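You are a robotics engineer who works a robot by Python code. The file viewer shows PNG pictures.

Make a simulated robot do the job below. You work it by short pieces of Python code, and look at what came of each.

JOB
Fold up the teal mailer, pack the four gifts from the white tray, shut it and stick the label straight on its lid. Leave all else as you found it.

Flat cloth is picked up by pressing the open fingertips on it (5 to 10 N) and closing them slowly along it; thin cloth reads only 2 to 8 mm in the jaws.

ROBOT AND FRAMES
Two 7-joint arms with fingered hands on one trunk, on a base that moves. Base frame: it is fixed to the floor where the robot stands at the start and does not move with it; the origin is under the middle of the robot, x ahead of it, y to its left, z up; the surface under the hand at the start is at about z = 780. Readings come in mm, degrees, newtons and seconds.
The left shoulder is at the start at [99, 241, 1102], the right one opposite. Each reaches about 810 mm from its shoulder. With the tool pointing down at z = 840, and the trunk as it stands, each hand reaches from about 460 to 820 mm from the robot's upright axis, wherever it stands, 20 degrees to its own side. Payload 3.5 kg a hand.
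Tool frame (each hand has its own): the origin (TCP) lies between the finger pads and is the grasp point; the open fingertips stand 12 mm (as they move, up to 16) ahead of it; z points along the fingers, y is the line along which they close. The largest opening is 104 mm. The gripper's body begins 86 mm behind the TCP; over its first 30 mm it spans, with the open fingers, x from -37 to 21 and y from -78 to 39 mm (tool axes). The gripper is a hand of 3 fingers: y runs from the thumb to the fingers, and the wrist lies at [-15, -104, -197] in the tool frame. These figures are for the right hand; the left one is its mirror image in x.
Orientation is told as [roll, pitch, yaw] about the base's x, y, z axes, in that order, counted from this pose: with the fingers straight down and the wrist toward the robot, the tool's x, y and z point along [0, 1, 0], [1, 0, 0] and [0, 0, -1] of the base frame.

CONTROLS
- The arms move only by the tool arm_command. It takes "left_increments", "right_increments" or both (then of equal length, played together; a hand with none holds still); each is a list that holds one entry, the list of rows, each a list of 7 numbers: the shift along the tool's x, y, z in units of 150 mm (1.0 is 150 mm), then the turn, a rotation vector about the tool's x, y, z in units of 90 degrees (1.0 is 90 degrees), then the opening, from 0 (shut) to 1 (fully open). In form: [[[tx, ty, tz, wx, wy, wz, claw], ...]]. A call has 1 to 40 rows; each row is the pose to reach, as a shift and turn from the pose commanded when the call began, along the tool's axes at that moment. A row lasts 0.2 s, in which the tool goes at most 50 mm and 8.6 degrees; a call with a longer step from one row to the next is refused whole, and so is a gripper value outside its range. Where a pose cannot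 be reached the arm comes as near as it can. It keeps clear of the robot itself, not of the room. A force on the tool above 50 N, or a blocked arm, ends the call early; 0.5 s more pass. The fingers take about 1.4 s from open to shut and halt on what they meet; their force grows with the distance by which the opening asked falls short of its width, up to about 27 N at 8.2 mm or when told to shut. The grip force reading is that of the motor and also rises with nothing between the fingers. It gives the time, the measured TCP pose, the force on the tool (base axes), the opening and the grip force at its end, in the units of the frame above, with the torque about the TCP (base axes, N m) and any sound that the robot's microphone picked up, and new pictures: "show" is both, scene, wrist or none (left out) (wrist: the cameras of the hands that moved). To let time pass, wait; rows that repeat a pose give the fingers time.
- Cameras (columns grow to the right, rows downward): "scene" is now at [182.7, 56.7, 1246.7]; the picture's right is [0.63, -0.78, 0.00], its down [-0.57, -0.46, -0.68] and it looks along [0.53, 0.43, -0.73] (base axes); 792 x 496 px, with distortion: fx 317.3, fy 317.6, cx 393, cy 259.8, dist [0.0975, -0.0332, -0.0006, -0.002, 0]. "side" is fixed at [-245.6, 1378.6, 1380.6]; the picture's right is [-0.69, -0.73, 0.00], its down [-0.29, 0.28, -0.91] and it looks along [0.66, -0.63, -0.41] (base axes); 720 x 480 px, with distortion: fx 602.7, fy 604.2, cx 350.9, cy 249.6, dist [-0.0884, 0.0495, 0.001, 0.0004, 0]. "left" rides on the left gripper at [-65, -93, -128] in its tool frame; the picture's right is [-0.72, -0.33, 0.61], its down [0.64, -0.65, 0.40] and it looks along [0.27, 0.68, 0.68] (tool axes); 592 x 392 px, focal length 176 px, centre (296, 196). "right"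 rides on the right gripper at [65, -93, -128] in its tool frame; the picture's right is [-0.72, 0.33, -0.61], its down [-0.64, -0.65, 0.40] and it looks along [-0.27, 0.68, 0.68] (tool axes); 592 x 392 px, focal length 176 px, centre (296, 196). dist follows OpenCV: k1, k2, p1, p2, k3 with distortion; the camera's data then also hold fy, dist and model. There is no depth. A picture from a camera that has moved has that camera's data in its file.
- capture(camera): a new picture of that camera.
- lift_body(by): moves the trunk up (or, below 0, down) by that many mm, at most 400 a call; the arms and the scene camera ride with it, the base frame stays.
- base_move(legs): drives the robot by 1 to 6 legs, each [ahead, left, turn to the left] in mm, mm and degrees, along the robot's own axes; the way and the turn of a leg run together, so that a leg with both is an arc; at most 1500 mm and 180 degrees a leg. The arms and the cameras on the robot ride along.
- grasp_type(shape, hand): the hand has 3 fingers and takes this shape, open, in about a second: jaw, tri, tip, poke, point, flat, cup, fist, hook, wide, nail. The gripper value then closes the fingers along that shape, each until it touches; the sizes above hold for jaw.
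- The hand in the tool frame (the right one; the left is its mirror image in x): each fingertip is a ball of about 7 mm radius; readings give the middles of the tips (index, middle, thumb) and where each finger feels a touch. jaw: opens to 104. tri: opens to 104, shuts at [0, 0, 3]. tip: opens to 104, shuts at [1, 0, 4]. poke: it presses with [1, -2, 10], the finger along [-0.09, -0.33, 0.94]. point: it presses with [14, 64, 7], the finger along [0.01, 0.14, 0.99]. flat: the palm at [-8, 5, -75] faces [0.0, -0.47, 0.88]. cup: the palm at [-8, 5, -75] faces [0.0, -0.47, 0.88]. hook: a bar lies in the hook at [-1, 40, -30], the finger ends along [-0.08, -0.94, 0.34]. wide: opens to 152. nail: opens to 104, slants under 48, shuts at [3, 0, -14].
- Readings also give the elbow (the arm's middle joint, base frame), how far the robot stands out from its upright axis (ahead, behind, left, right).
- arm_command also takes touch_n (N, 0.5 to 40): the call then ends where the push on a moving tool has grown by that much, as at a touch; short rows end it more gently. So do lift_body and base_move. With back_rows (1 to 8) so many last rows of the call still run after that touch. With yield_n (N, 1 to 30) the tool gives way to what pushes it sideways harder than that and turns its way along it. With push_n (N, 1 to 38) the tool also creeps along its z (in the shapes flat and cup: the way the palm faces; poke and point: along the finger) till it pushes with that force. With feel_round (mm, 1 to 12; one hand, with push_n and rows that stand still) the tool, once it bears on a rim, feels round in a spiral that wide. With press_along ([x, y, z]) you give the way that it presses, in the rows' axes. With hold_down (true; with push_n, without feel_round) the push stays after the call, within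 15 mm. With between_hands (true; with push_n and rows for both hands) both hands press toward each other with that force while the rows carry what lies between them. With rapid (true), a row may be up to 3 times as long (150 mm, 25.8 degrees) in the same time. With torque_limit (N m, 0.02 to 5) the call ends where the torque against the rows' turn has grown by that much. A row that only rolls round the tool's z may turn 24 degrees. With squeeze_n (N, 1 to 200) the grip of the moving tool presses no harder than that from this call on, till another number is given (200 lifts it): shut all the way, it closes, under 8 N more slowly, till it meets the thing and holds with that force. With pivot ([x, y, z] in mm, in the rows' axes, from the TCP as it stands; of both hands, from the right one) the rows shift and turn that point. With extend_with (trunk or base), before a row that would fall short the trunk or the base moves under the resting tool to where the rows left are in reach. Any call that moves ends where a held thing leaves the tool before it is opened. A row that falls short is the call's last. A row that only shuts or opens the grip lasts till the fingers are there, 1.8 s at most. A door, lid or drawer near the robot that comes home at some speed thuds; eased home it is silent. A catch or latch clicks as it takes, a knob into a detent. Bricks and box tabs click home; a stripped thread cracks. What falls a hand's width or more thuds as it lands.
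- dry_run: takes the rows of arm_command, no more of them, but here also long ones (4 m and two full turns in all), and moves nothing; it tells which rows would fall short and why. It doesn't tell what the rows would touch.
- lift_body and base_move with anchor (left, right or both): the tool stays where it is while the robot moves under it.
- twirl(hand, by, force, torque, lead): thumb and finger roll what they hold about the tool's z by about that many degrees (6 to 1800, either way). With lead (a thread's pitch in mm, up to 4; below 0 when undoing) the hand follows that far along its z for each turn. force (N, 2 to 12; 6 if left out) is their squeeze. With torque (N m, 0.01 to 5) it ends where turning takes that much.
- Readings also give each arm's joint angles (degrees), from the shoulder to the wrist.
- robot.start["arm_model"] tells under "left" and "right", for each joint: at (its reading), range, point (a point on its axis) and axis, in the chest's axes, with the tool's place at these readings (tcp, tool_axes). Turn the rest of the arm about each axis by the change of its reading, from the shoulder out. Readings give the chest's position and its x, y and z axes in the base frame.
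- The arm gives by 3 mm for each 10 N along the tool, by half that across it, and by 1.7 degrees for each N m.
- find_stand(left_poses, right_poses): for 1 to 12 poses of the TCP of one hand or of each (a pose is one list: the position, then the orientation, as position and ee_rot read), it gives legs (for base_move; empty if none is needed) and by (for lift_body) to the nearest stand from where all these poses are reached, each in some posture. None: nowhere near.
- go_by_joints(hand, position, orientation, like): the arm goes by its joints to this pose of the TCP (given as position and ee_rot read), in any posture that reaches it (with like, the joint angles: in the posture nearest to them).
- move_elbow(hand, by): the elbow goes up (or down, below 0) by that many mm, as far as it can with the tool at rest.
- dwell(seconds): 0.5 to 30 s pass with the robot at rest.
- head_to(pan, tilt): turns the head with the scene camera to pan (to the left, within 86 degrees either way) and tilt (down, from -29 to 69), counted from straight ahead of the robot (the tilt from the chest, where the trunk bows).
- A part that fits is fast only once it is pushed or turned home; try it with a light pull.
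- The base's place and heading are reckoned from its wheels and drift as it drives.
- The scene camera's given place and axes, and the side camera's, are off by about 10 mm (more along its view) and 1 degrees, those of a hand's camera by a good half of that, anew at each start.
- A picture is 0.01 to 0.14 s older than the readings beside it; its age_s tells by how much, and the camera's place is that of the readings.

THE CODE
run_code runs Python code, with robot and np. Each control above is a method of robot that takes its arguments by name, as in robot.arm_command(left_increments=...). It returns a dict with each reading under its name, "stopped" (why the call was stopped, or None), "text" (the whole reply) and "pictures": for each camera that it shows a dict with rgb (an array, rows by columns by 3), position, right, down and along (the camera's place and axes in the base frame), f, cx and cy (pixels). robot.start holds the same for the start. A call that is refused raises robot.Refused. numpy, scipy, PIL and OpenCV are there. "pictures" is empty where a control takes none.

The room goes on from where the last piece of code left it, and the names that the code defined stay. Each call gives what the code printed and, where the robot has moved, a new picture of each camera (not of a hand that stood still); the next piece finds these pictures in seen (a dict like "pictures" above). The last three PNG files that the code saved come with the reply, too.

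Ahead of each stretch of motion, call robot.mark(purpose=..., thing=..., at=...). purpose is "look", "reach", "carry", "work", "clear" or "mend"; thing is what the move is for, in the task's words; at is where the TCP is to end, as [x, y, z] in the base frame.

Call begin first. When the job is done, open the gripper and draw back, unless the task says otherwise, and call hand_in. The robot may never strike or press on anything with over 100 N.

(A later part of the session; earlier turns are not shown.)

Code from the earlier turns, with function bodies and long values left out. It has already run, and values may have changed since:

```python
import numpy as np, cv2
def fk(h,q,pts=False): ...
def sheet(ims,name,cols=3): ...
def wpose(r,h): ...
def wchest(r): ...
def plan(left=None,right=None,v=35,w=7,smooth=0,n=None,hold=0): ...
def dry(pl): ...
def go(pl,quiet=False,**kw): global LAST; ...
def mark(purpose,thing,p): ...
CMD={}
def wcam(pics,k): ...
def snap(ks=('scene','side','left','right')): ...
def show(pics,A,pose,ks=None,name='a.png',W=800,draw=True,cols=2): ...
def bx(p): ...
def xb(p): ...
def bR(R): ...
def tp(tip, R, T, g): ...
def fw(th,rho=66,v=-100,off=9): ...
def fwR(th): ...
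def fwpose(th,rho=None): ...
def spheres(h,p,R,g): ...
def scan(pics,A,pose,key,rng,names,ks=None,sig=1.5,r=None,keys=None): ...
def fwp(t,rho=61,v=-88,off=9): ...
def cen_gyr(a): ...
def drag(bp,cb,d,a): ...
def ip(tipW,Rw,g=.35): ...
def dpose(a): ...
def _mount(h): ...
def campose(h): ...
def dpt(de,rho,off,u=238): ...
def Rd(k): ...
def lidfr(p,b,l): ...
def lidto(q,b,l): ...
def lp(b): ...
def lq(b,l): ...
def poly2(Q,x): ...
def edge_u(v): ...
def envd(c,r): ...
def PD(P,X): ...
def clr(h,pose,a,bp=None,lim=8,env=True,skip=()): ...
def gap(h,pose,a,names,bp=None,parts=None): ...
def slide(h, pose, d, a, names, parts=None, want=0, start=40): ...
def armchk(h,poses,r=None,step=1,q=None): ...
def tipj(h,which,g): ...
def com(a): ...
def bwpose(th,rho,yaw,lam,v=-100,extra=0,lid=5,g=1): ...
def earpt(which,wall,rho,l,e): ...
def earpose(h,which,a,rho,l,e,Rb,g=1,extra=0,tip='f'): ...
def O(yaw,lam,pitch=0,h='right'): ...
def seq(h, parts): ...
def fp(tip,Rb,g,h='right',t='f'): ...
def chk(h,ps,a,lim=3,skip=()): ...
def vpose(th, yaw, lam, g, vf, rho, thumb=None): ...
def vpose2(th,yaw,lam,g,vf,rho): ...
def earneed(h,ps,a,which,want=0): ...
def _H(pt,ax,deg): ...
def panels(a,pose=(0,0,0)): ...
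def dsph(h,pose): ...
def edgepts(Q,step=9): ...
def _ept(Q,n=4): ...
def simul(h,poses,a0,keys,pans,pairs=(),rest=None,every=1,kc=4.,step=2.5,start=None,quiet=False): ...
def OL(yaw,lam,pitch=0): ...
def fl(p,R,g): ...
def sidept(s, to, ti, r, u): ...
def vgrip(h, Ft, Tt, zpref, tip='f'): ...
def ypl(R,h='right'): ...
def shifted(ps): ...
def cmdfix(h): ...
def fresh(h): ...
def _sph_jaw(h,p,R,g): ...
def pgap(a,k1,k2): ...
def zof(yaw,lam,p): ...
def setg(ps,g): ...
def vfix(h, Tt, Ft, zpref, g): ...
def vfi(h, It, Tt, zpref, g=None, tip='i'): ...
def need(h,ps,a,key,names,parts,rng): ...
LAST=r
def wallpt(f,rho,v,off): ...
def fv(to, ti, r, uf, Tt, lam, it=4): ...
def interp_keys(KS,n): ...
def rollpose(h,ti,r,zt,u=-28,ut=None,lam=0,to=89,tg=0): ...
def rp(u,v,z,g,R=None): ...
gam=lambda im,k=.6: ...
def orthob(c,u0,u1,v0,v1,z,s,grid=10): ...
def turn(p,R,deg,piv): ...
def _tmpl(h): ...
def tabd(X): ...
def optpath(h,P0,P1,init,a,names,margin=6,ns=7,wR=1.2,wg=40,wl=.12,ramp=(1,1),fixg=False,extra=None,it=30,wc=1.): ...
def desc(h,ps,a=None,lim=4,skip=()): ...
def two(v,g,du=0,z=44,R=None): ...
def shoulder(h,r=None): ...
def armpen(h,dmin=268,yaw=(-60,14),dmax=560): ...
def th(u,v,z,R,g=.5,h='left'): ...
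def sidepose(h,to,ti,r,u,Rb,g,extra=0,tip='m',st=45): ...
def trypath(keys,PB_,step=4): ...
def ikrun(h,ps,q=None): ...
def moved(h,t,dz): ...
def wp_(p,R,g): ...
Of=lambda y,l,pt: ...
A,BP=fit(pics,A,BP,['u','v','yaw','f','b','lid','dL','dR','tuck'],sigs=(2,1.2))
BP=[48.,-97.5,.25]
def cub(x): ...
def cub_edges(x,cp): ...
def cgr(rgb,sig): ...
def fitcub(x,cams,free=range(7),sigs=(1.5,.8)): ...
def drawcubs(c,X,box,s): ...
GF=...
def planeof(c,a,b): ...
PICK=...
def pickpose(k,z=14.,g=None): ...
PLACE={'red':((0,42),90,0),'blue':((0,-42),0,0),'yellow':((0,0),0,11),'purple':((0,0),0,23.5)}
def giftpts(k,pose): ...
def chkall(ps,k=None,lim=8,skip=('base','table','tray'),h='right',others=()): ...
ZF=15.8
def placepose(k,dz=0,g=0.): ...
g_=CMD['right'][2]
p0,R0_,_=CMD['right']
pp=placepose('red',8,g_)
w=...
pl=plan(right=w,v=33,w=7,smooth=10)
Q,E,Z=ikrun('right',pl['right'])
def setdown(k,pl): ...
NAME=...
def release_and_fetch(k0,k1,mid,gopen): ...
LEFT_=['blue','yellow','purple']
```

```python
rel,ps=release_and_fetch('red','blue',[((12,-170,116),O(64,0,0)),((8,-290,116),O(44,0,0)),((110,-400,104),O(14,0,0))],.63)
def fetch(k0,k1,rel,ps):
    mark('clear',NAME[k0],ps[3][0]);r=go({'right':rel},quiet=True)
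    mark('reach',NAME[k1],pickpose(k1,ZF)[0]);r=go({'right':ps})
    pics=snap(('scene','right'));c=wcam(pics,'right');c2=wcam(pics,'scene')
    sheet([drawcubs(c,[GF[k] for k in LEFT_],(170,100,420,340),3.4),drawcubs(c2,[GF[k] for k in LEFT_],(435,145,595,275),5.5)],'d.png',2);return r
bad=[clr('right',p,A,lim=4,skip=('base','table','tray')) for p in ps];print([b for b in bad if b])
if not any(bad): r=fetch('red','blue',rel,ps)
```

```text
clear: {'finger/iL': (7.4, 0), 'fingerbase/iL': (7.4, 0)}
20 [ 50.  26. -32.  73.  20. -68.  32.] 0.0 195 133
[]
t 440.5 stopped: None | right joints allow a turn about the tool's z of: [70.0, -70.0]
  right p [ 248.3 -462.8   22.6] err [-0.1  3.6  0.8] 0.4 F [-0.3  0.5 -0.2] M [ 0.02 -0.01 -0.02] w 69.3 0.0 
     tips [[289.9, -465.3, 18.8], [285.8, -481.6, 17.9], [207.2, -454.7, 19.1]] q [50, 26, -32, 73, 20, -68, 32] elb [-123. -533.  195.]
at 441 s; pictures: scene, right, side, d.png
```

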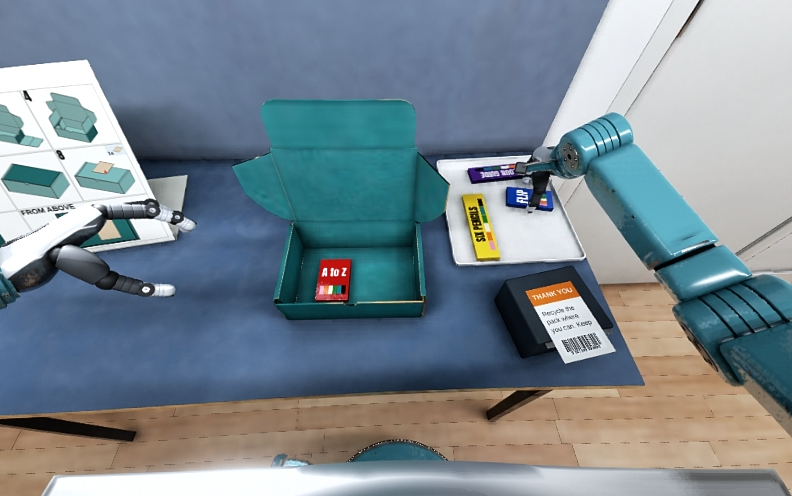

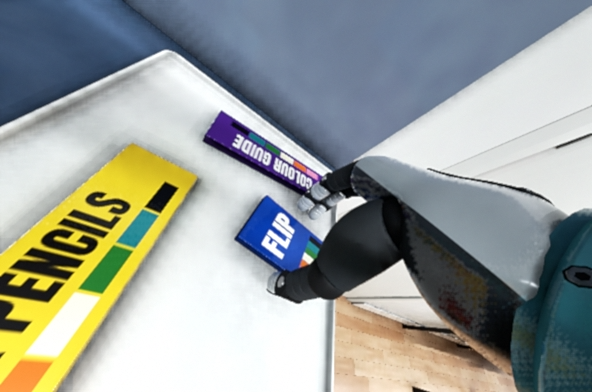

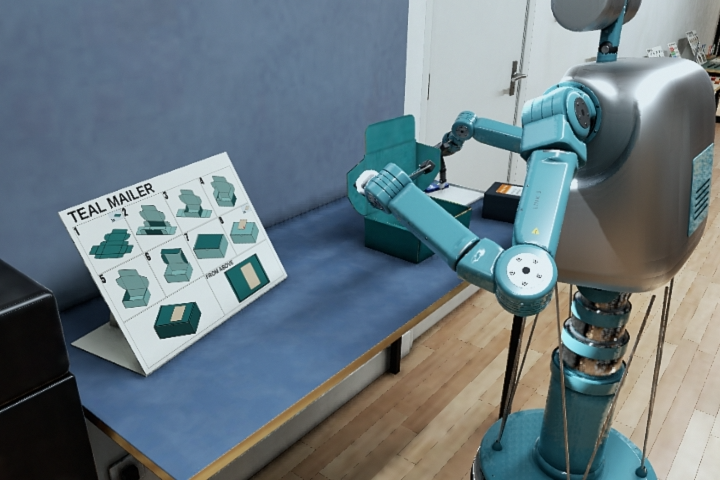

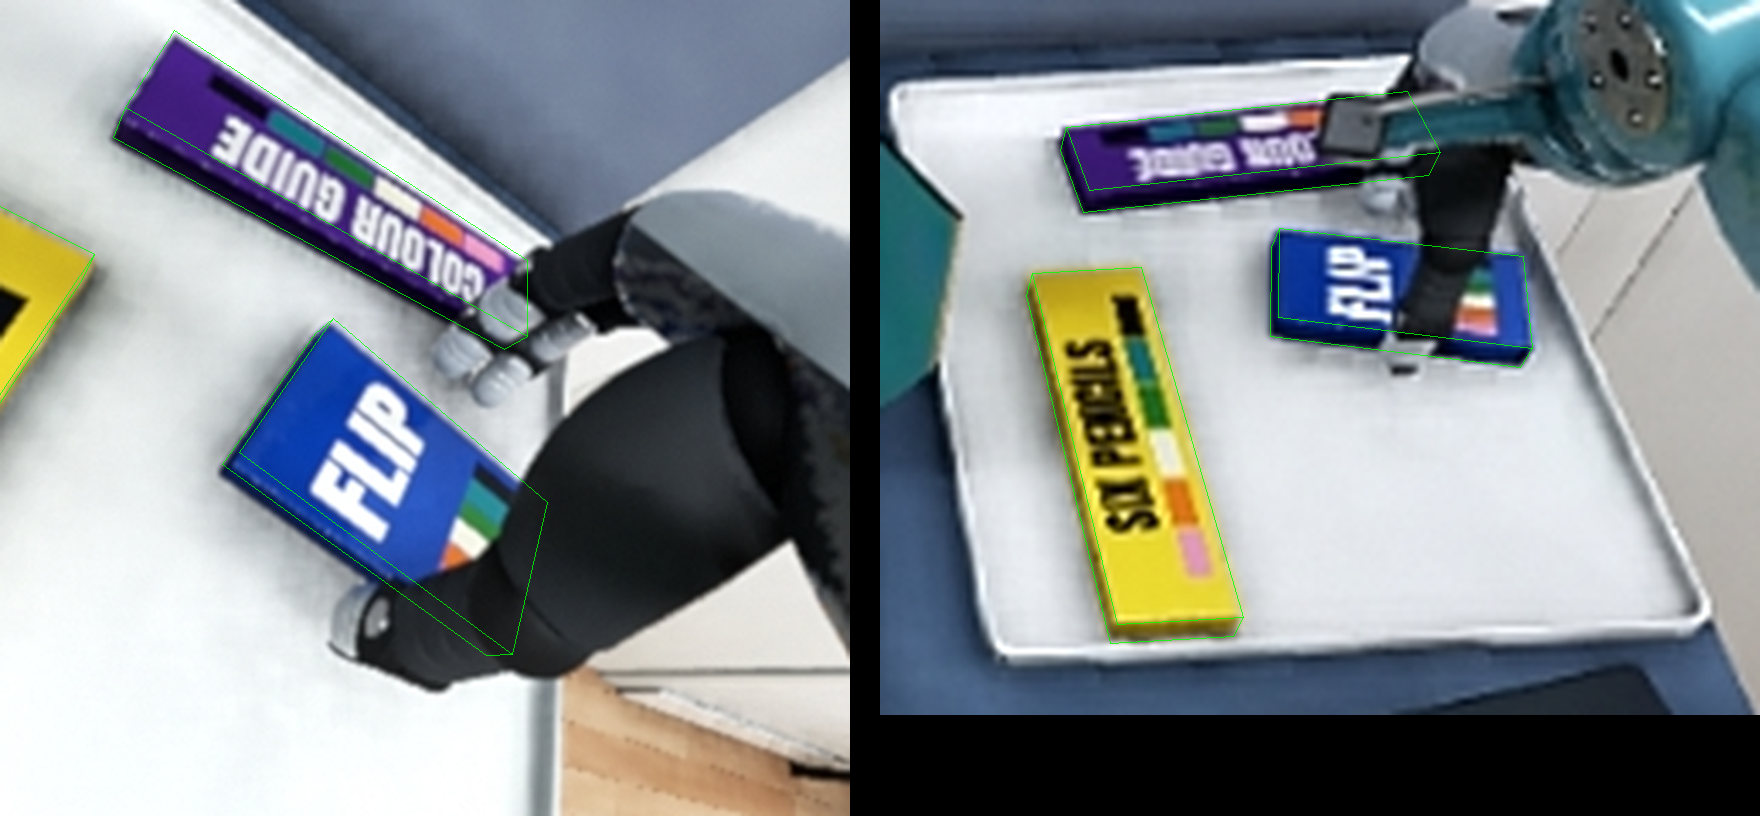

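```python
def grasp(k):
    r=go(plan(right=[pickpose(k,ZF-6)],n=4),touch_n=2.2,quiet=True)
    zf=wpose(LAST,'right')[0][2];print('floor touch at',round(zf,1),bool(r['stopped']))
    if r['stopped']: CMD['right']=(cmdfix('right'),pickpose(k)[1],PICK[k][1])
    p=np.r_[CMD['right'][0][:2],zf+.8]
    return go({'right':[(p,CMD['right'][1],GF[k][4]/104-.25)]*2},squeeze_n=10)
def carryplan(k,mid,lim=12):
    g_=CMD['right'][2];p0,R0_,_=CMD['right'];pp=placepose(k,7,g_)
    w=[(p0+[-3,2,35],R0_,g_)]+[(np.array(p,float),R,g_) for p,R in mid]+[(np.r_[pp[0][:2],108.]+[-6,-6,0],pp[1],g_),(np.r_[pp[0][:2],62.],pp[1],g_),pp]
    pl=plan(right=w,v=34,w=7.3,smooth=10);chkall(pl['right'],k,lim=lim);Q,E,Z=ikrun('right',pl['right']);print(len(Q),np.round(Q[-1]),round(E.max(),1),round(Z[-1]),round(Q[:,3].max()));return pl
c2=wcam(snap(('scene',)),'scene')
IN={'red':fitcub([47,-56,0,87,56.8,13.3,2.5],[c2],free=(0,1,2))};print(np.round(xb(np.r_[IN['red'][:2],0]),1),IN['red'][2])
r=grasp('blue')
pl=carryplan('blue',[((120,-410,104),O(0,0,0)),((8,-320,118),O(10,0,0)),((4,-210,118),O(8,0,0))])
```

```text
[-1.3 42.1  0. ] -0.8523626374820381
floor touch at 15.8 True
cmd right [[249.5, -464.9, 16.9], [249.8, -465.4, 17.8], [249.7, -465.9, 17.9]] was [ 249.4 -464.1   15.8]
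t 443.1 stopped: None | right joints allow a turn about the tool's z of: [70.0, -70.0]
  right p [ 249.2 -464.1   15.7] err [-0.5  1.4 -0.9] 0.4 F [-0.9 -0.8  2.4] M [ 0.04 -0.04  0.03] w 46.3 10.4 {'right_touch': [[7.1, 25.6, 5.7], [-9.6, 25.6, 4.7], [-0.5, -28.0, 3.7]]}
     tips [[278.8, -464.0, 12.1], [275.7, -480.2, 12.1], [216.9, -458.2, 13.2]] q [50, 25, -33, 72, 20, -67, 32] elb [-127. -527.  193.]
clear: {}
19 [ 47.   5. -70. 101.   3. -97.  69.] 0.0 157 139
at 443 s; pictures: scene, right, side
```

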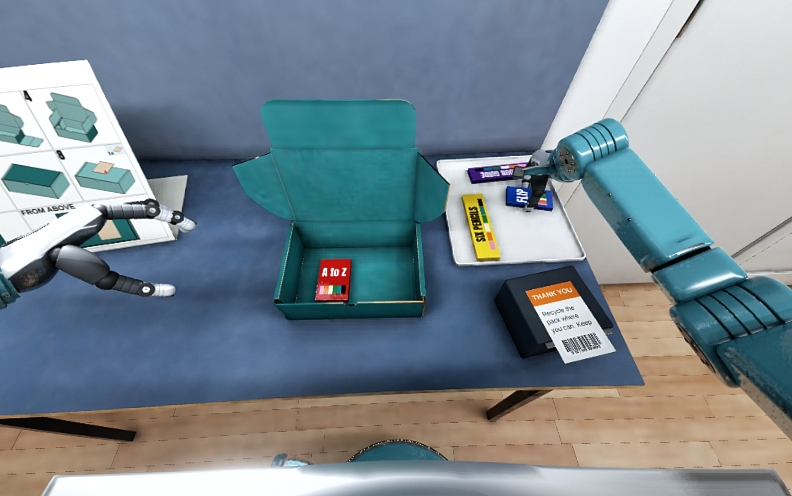

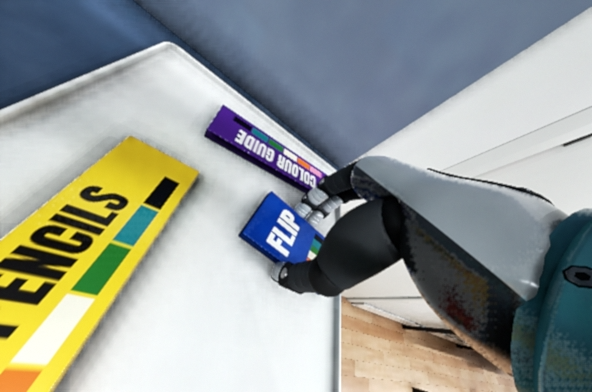

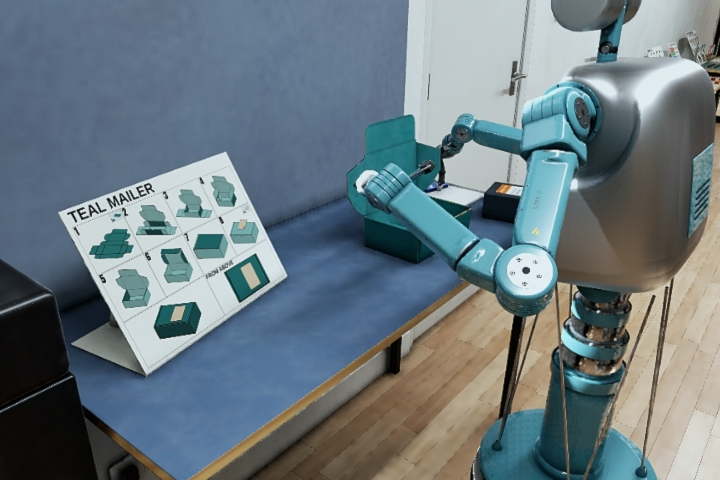

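```python
Q,E,Z=ikrun('right',pl['right']);print(np.round(Q[:,5].min()))
rr=dry(pl)
if 'every row is in reach' in rr['text']: r=setdown('blue',pl)
```

```text
-112.0
DRY 19 rows: every row is in reach
right fingertips at the last pose, as now bent (base frame): [[673.0, 254.0, 796.0], [675.0, 238.0, 796.0], [612.0, 242.0, 797.0]]
t 447.5 stopped: None | right joints allow a turn about the tool's z of: [40.0, -170.0]
  right p [  47.3 -139.2   20. ] err [-0.9 -0.9 -1.8] 0.4 F [-0.1 -0.4 -0.8] M [-0.01  0.03  0.02] w 45.2 10.2 {'right_touch': [[6.2, 24.4, 3.2], [-10.5, 23.9, 3.7], [0.2, -27.7, 3.0]]}
     tips [[76.4, -133.2, 16.4], [76.5, -149.7, 16.4], [14.5, -139.9, 17.5]] q [42, 3, -65, 102, -2, -96, 64] elb [-152. -408.  143.]
t 448.7 stopped: stopped in row 4 (right hand): the force on the tool changed by as much as was asked; the commanded pose now lies on the row's line, as far along as the tool got | right joints allow a turn about the tool's z of: [40.0, -170.0] / stopped in row 4 (right hand): the force on the tool changed by as much as was asked; the commanded pose now lies on the row's line, as far along as the tool got
  right p [  47.4 -139.3   15.1] err [0. 0. 0.] 0.0 F [0.3 0.8 0.7] M [ 0.01 -0.05 -0.05] w 44.9 10.2 {'right_touch': [[6.3, 24.8, 6.3], [-11.6, 23.7, 3.8], [0.2, -28.1, 3.0]]}
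     tips [[76.4, -133.3, 11.5], [76.6, -149.8, 11.5], [14.6, -140.0, 12.6]] q [42, 4, -65, 101, -2, -96, 65] elb [-149. -410.  142.]
cmd right [[46.6, -139.2, 14.8], [46.8, -138.9, 14.8], [46.6, -138.2, 14.7]] was [  47.4 -139.3   15.1]
at 449 s; pictures: scene, right, side
```

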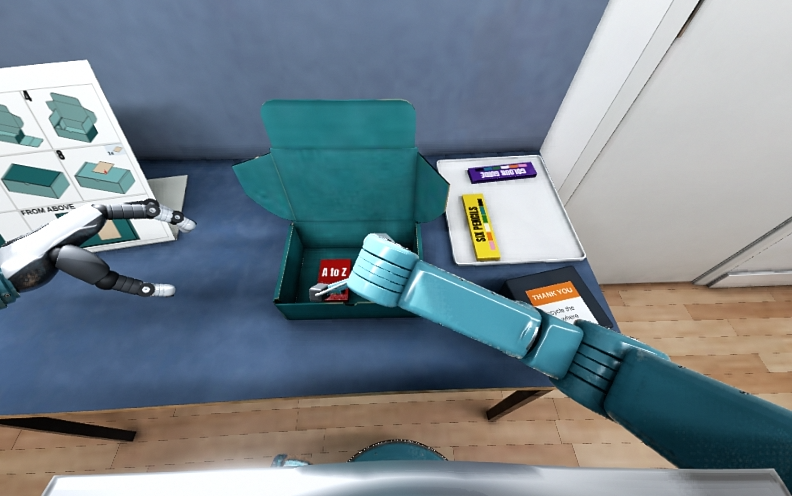

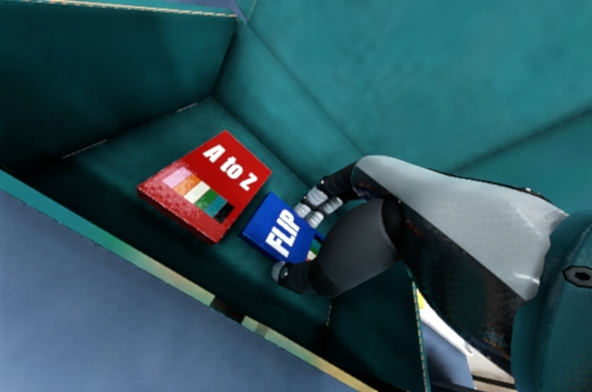

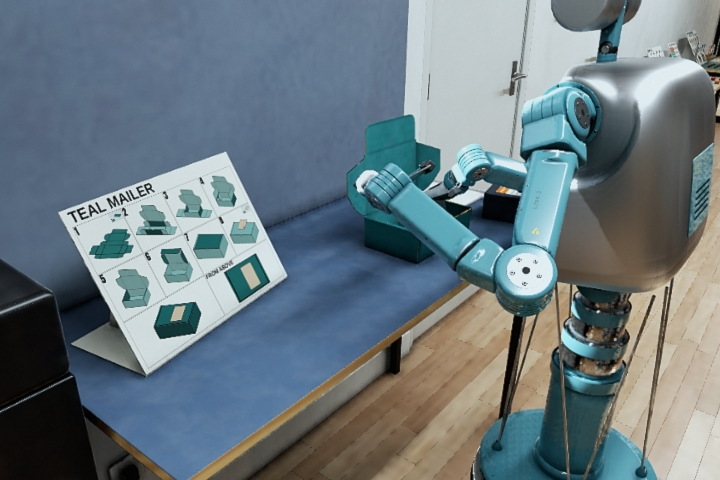

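```python
def elbclr(h,ps):
    Q,E,Z=ikrun(h,ps);ch=wchest(LAST);m=(1e9,)
    for i,q in enumerate(Q):
        P_,RR,J,A_=fk(h,q,True);J=ch[0]+J@ch[1].T
        for t in np.linspace(0,1,7):
            for k,d in envd(J[3]*(1-t)+J[5]*t,56-10*t).items():
                if d<m[0]:m=(round(float(d)),k,i)
    print('forearm clearance',m);return m[0]
LEFT_=['yellow','purple']
rel,ps=release_and_fetch('blue','yellow',[((4,-215,114),O(22,0,0)),((8,-310,112),O(52,0,0)),((110,-352,98),O(84,0,0))],.56)
e=elbclr('right',ps)
bad=[clr('right',p,A,lim=5,skip=('base','table','tray')) for p in ps];print([b for b in bad if b])
if not any(bad) and e>6: r=fetch('blue','yellow',rel,ps)
```

```text
clear: {}
18 [ 64.  21. -44.  51.  82. -83. -80.] 0.0 239 134
forearm clearance (18, 'label', 0)
[]
t 454.7 stopped: None | right joints allow a turn about the tool's z of: [200.0, -10.0]
  right p [ 175.8 -350.1   22.9] err [ 2.9 -0.8  1.1] 0.3 F [ 0.2 -0.2  0.7] M [0.   0.02 0.  ] w 64.5 0.0 
     tips [[167.8, -311.2, 18.4], [185.0, -310.5, 19.8], [177.6, -389.9, 20.2]] q [66, 23, -50, 50, 87, -80, -80] elb [ -77. -510.  249.]
at 455 s; pictures: scene, right, side, d.png
```

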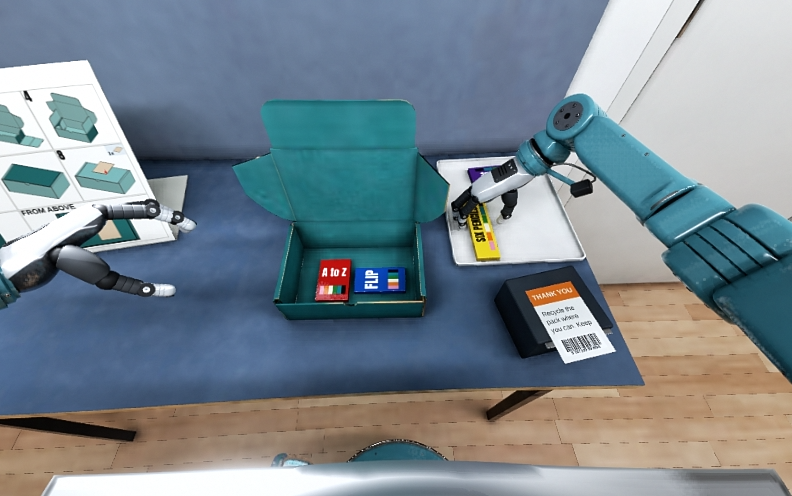

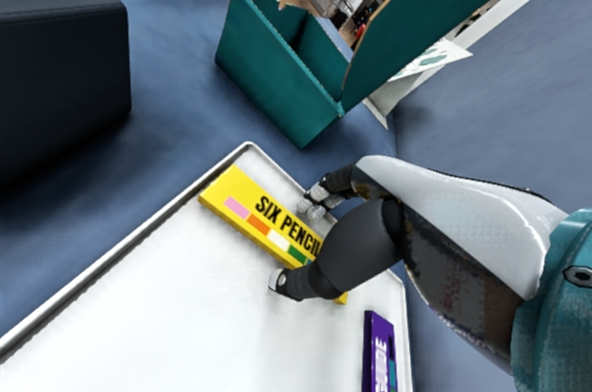

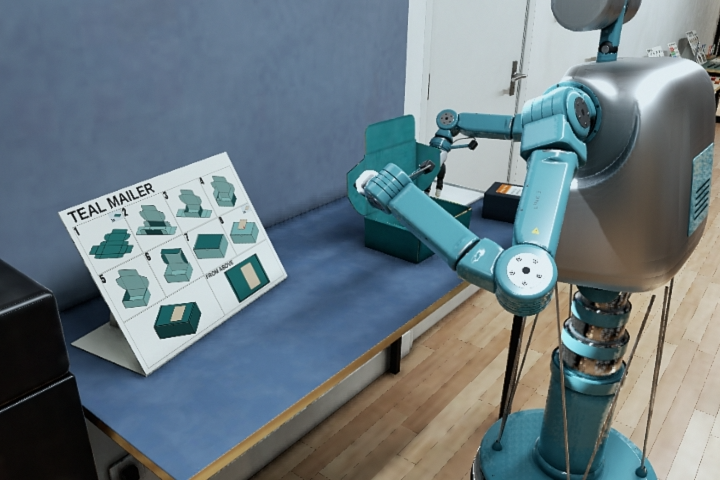

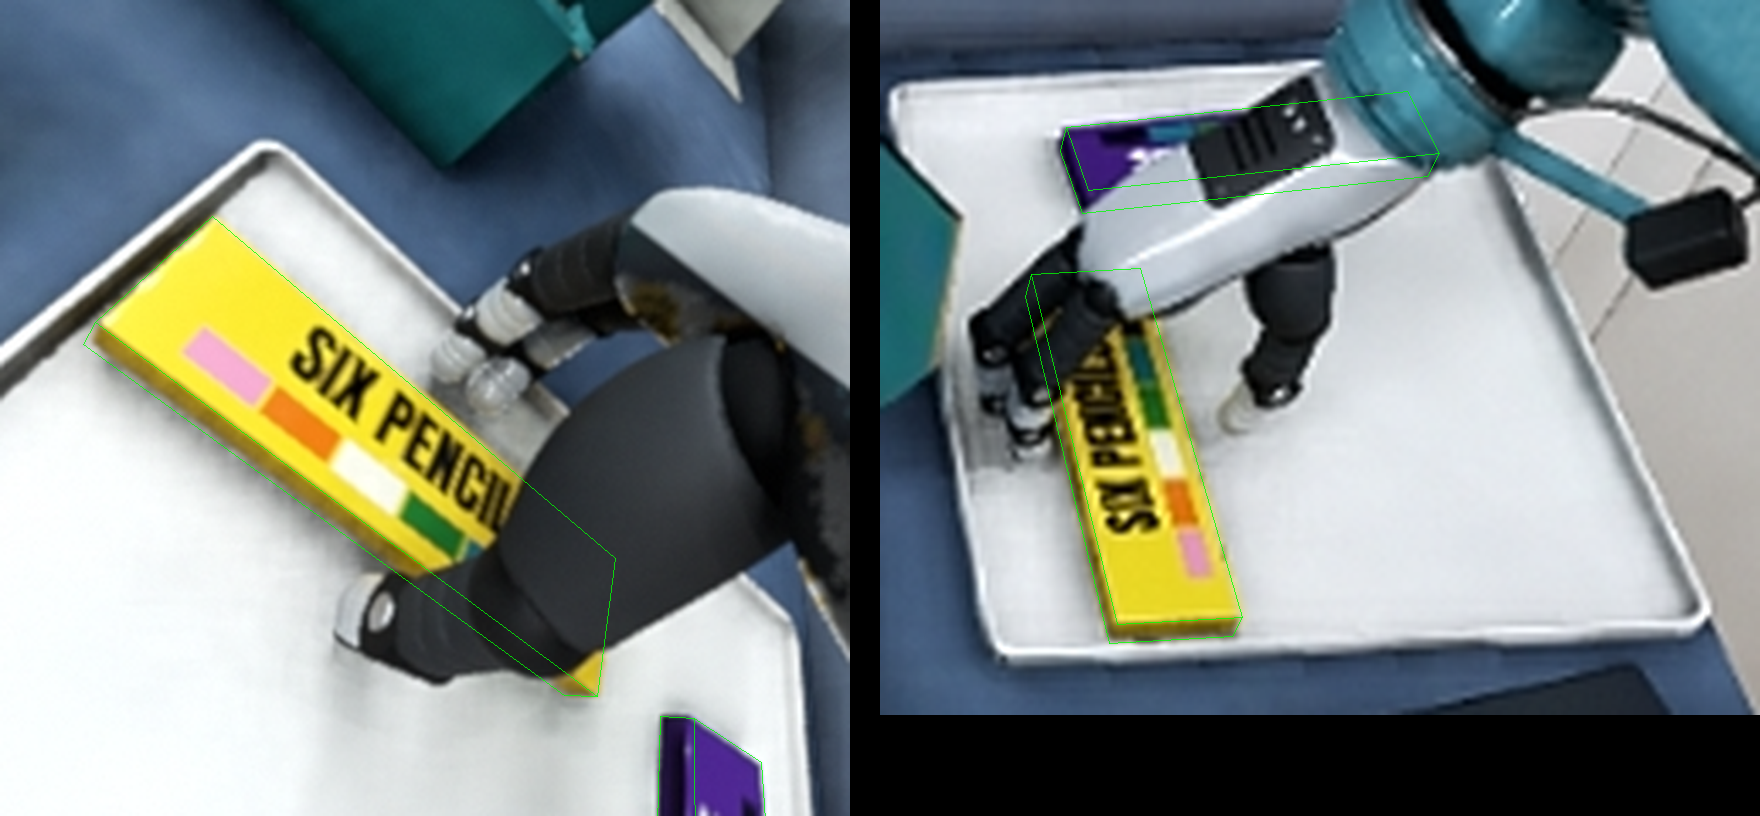

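```python
r=grasp('yellow')
PLACE['yellow']=((0,0),0,10.5)
pl=carryplan('yellow',[((125,-372,100),O(72,0,0)),((30,-350,118),O(38,0,0)),((4,-230,120),O(14,0,0))]);e=elbclr('right',pl['right']);rr=dry(pl)
```

```text
floor touch at 17.1 True
cmd right [[173.7, -349.5, 16.6], [173.8, -349.0, 15.2], [174.8, -349.4, 15.9]] was [ 173.6 -349.5   17.1]
t 456.9 stopped: None | right joints allow a turn about the tool's z of: [200.0, -20.0]
  right p [ 174.  -348.9   18.6] err [-0.1  0.4  0.7] 0.3 F [-0.9  0.1  0. ] M [-0.01 -0.05 -0.04] w 38.2 10.0 {'right_touch': [[5.7, 20.2, 5.0], [-10.6, 20.2, 3.6], [-0.1, -25.6, 3.8]]}
     tips [[166.4, -324.9, 13.7], [182.9, -322.0, 14.6], [176.0, -380.4, 15.2]] q [66, 22, -50, 50, 87, -80, -81] elb [ -79. -511.  247.]
clear: {}
20 [ 48.  -3. -69.  95.   1. -98.  69.] 0.0 162 135
forearm clearance (35, 'disp', 19)
DRY 20 rows: every row is in reach
right fingertips at the last pose, as now bent (base frame): [[666.0, 296.0, 807.0], [668.0, 280.0, 808.0], [610.0, 284.0, 808.0]]
at 457 s; pictures: scene, right, side
```

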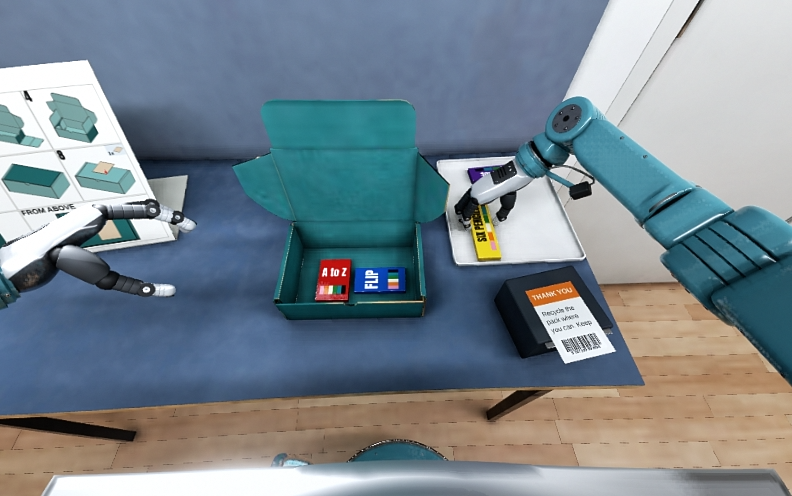

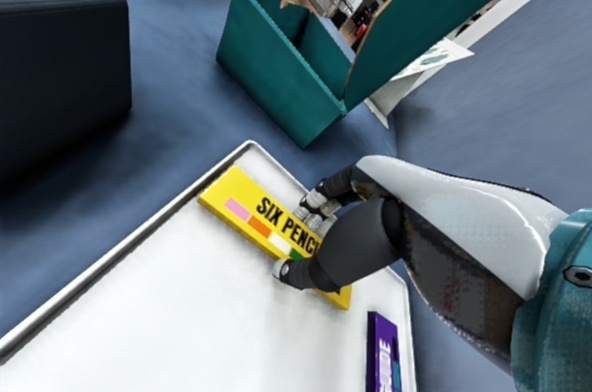

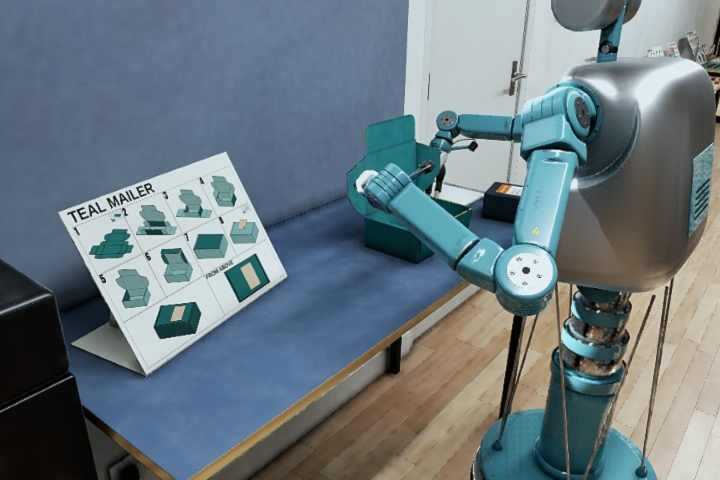

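```python
print(np.round(CMD['right'][0],1), CMD['right'][2], len(pl['right']))
PLACE['yellow']=((0,0),0,12.5)
pl=carryplan('yellow',[((125,-372,102),O(72,0,0)),((30,-350,120),O(38,0,0)),((4,-230,122),O(14,0,0))])
r=setdown('yellow',pl)
```

```text
[ 174.1 -349.3   17.9] 0.17432175216973356 20
clear: {}
20 [ 49.  -3. -69.  95.   2. -98.  69.] 0.0 163 135
t 461.4 stopped: None | right joints allow a turn about the tool's z of: [60.0, -160.0]
  right p [ 47.2 -95.5  33.9] err [-0.8  0.8 -0.4] 0.7 F [-0.3  0.1 -0.2] M [-0.05 -0.03  0.05] w 38.5 10.7 {'right_touch': [[6.3, 21.0, 4.4], [-10.9, 20.7, 4.5], [0.0, -23.7, 2.1]]}
     tips [[73.4, -89.3, 29.7], [73.7, -105.6, 29.9], [18.3, -96.3, 30.8]] q [55, -1, -76, 95, 9, -97, 76] elb [-107. -382.  185.]
t 462.6 stopped: stopped in row 4 (right hand): the force on the tool changed by as much as was asked; the commanded pose now lies on the row's line, as far along as the tool got | right joints allow a turn about the tool's z of: [40.0, -150.0] / stopped in row 4 (right hand): the force on the tool changed by as much as was asked; the commanded pose now lies on the row's line, as far along as the tool got
  right p [ 46.2 -95.3  30. ] err [0. 0. 0.] 0.0 F [0.  0.3 0.7] M [-0.   -0.01  0.01] w 38.5 9.7 {'right_touch': [[5.9, 21.2, 4.2], [-10.3, 21.2, 3.8], [-0.1, -24.2, 3.4]]}
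     tips [[72.4, -89.2, 25.9], [72.7, -105.5, 26.0], [17.4, -96.0, 26.8]] q [54, -1, -76, 94, 8, -97, 76] elb [-110. -383.  184.]
cmd right [[46.9, -96.9, 29.3], [46.9, -96.7, 29.2], [46.9, -96.4, 29.4]] was [ 46.2 -95.3  30. ]
at 463 s; pictures: scene, right, side
```

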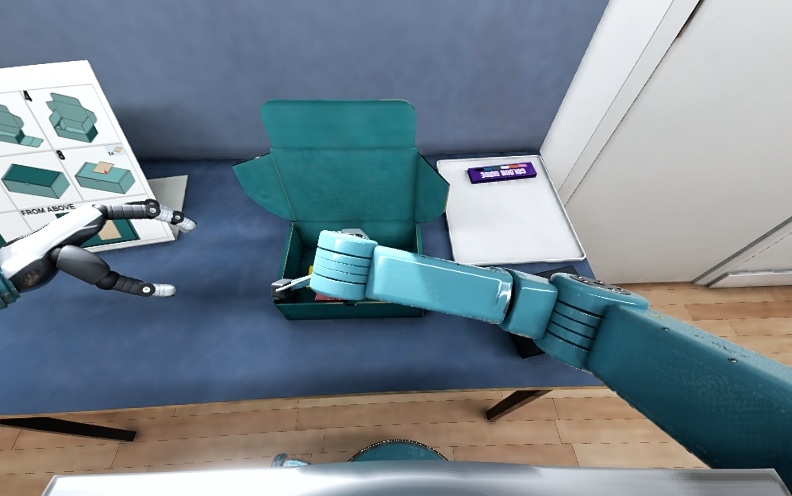

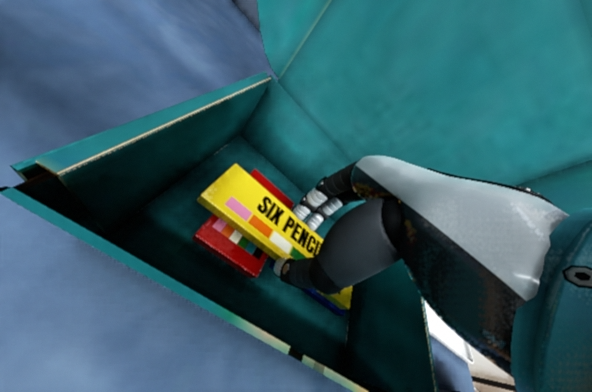

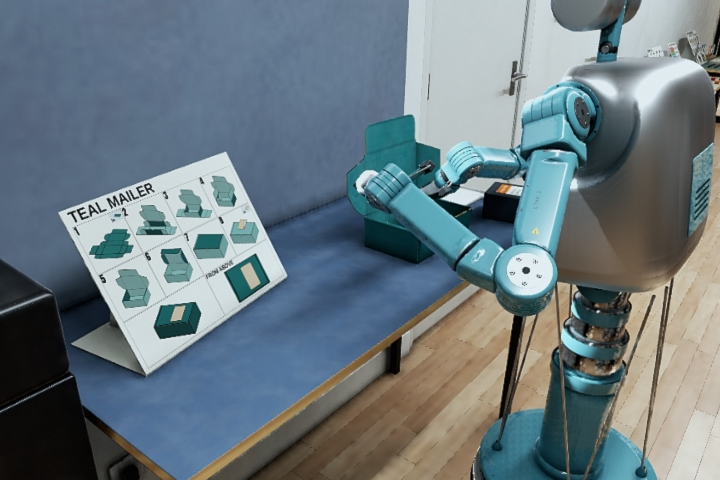

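```python
LEFT_=['purple']
rel,ps=release_and_fetch('yellow','purple',[((4,-190,114),O(8,0,0)),((6,-310,112),O(10,0,0)),((150,-400,104),O(8,0,0))],.52)
e=elbclr('right',ps);rr=dry({'right':ps})
bad=[clr('right',p,A,lim=5,skip=('base','table','tray')) for p in ps];print([b for b in bad if b])
if not any(bad) and e>6 and 'every row is in reach' in rr['text']: r=fetch('yellow','purple',rel,ps)
```

```text
clear: {'hand/purple': (9.4, 19)}
20 [ 77.   9. -50.  16.  53. -42.  -5.] 0.0 293 138
forearm clearance (55, 'disp', 0)
DRY 20 rows: every row is in reach
right fingertips at the last pose, as now bent (base frame): [[981.0, 7.0, 798.0], [985.0, -10.0, 798.0], [929.0, -11.0, 799.0]]
[]
t 468.8 stopped: None | right joints allow a turn about the tool's z of: [0.0, 0.0]
  right p [ 332.1 -421.4   22.3] err [1.7 0.2 0.5] 0.5 F [ 0.9 -0.2  0.2] M [-0.   -0.02  0.02] w 55.4 0.0 
     tips [[365.9, -410.9, 18.4], [368.5, -427.6, 18.6], [296.6, -425.7, 18.8]] q [78, 10, -63, 17, 65, -40, -4] elb [ -39. -446.  298.]
at 469 s; pictures: scene, right, side, d.png
```

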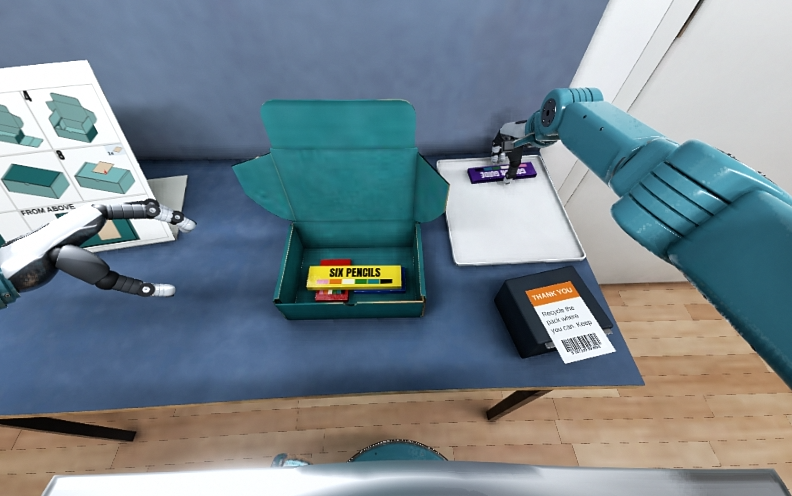

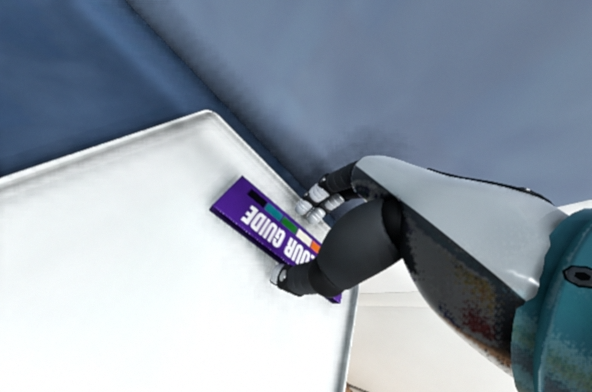

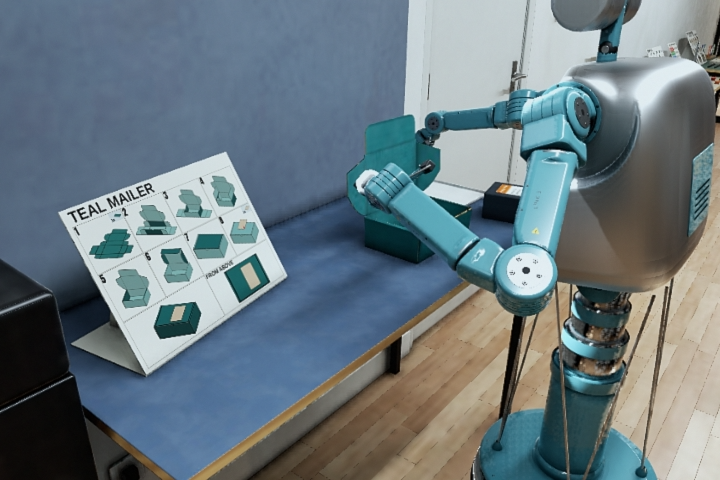

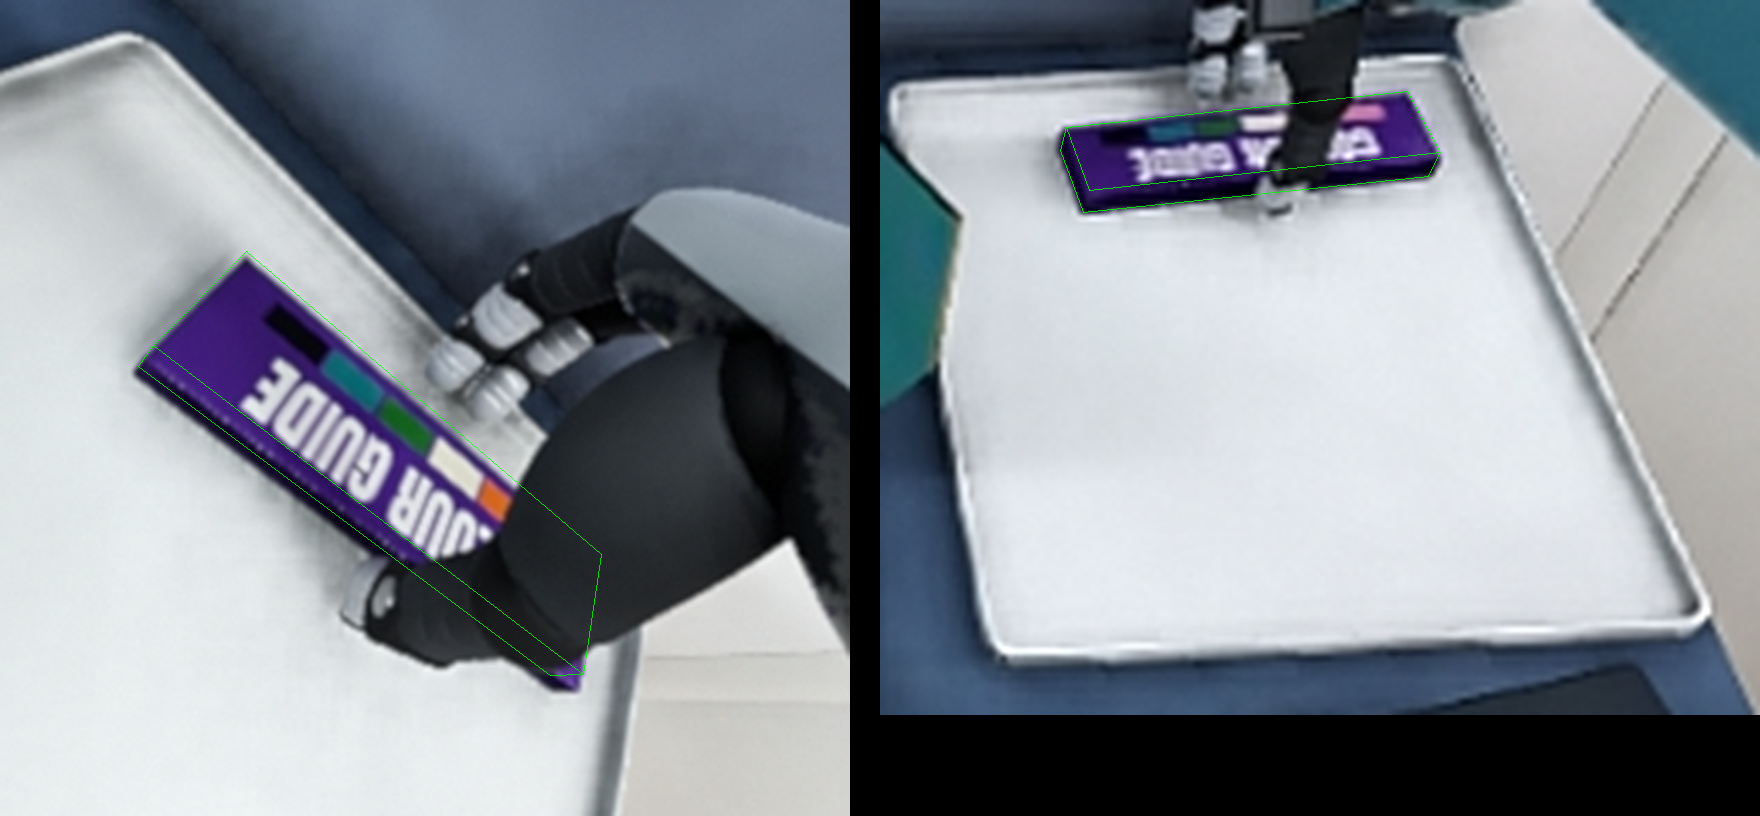

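```python
c2=wcam(snap(('scene',)),'scene')
IN['yellow']=fitcub([47,-97,90,169,43,24,14],[c2],free=(0,1,2));print('yellow in box',np.round(xb(np.r_[IN['yellow'][:2],0]),1),IN['yellow'][2])
GF['purple'][0]-=3.5
rr=dry(plan(right=[pickpose('purple',12)],n=4))
if 'every row is in reach' in rr['text']:
    r=grasp('purple')
    yb=xb(np.r_[IN['yellow'][:2],0]);PLACE['purple']=((yb[0],yb[1]),IN['yellow'][2]-90,24.5)
    pl=carryplan('purple',[((170,-405,104),O(8,0,0)),((12,-335,120),O(12,0,0)),((2,-215,122),O(10,0,0))]);e=elbclr('right',pl['right']);rr=dry(pl)
```

```text
yellow in box [-0.6  1.6  0. ] 92.57390046814038
DRY 4 rows: every row is in reach
right fingertips at the last pose, as now bent (base frame): [[987.0, 8.0, 789.0], [990.0, -8.0, 789.0], [919.0, -13.0, 790.0]]
floor touch at 15.0 True
cmd right [[329.6, -420.2, 16.1], [329.3, -420.8, 15.9], [329.0, -420.3, 16.7]] was [ 328.1 -419.5   15. ]
t 471.1 stopped: None | right joints allow a turn about the tool's z of: [0.0, 0.0]
  right p [ 328.  -419.9   15.3] err [-1.3  0.5 -0.5] 0.6 F [ 0.3 -0.4  2.1] M [ 0.03 -0.03  0.01] w 36.1 9.7 {'right_touch': [[6.8, 22.2, 6.8], [-11.6, 18.9, 4.4], [-0.5, -23.0, 3.5]]}
     tips [[351.9, -411.1, 11.5], [354.1, -427.5, 11.3], [300.1, -423.4, 12.4]] q [78, 9, -60, 13, 64, -39, -8] elb [ -38. -434.  298.]
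clear: {}
21 [ 63.   1. -82.  97.  17. -96.  81.] 0.0 212 139
forearm clearance (80, 'disp', 20)
DRY 21 rows: every row is in reach
right fingertips at the last pose, as now bent (base frame): [[664.0, 298.0, 821.0], [667.0, 281.0, 821.0], [612.0, 284.0, 822.0]]
at 471 s; pictures: scene, right, side
```

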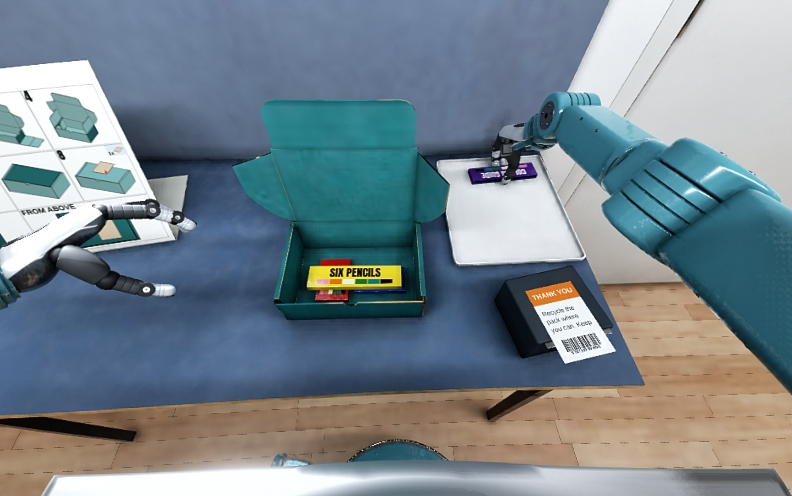

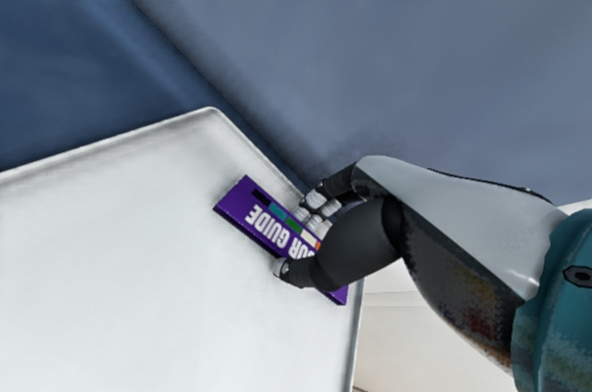

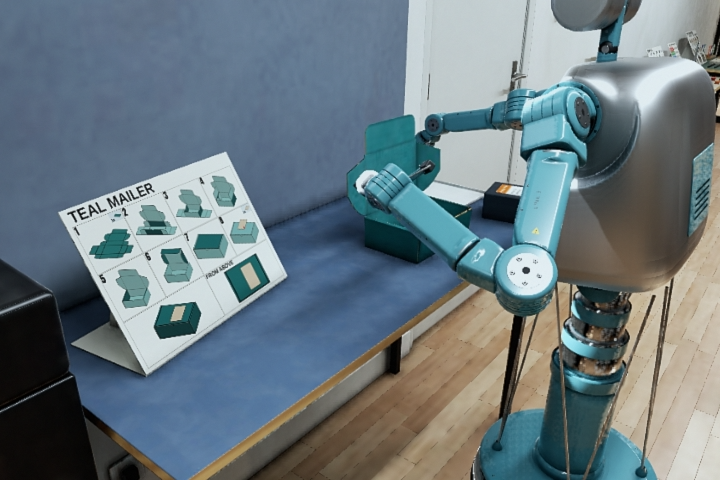

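```python
r=setdown('purple',pl)
pics=snap();show(pics,A,BP,draw=False)
```

```text
t 475.8 stopped: None | right joints allow a turn about the tool's z of: [70.0, -150.0]
  right p [ 48.1 -95.6  45.2] err [ 0.7 -0.9 -1.1] 0.6 F [-0.4  0.  -0.2] M [-0.01  0.01  0.  ] w 35.1 9.7 {'right_touch': [[6.4, 20.2, 3.8], [-11.2, 19.6, 3.9], [-1.6, -21.6, 3.1]]}
     tips [[71.8, -89.0, 40.5], [72.8, -105.4, 41.0], [19.4, -98.4, 42.3]] q [63, 1, -82, 96, 17, -96, 81] elb [ -83. -394.  211.]
t 477.1 stopped: stopped in row 4 (right hand): the force on the tool changed by as much as was asked; the commanded pose now lies on the row's line, as far along as the tool got | right joints allow a turn about the tool's z of: [70.0, -150.0] / stopped in row 4 (right hand): the force on the tool changed by as much as was asked; the commanded pose now lies on the row's line, as far along as the tool got
  right p [ 47.2 -96.6  39.2] err [0. 0. 0.] 0.0 F [ 0.2 -0.   0.8] M [-0.   -0.04  0.03] w 35.6 10.2 {'right_touch': [[6.3, 19.9, 3.4], [-11.3, 18.8, 3.8], [-1.3, -22.2, 2.7]]}
     tips [[71.0, -90.0, 34.5], [72.0, -106.4, 35.0], [18.5, -99.5, 36.3]] q [62, 1, -83, 96, 16, -95, 81] elb [ -82. -393.  212.]
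cmd right [[46.6, -95.1, 39.9], [46.7, -96.0, 39.4], [47.7, -95.4, 39.1]] was [ 47.2 -96.6  39.2]
at 477 s; pictures: scene, right, side, a.png
```

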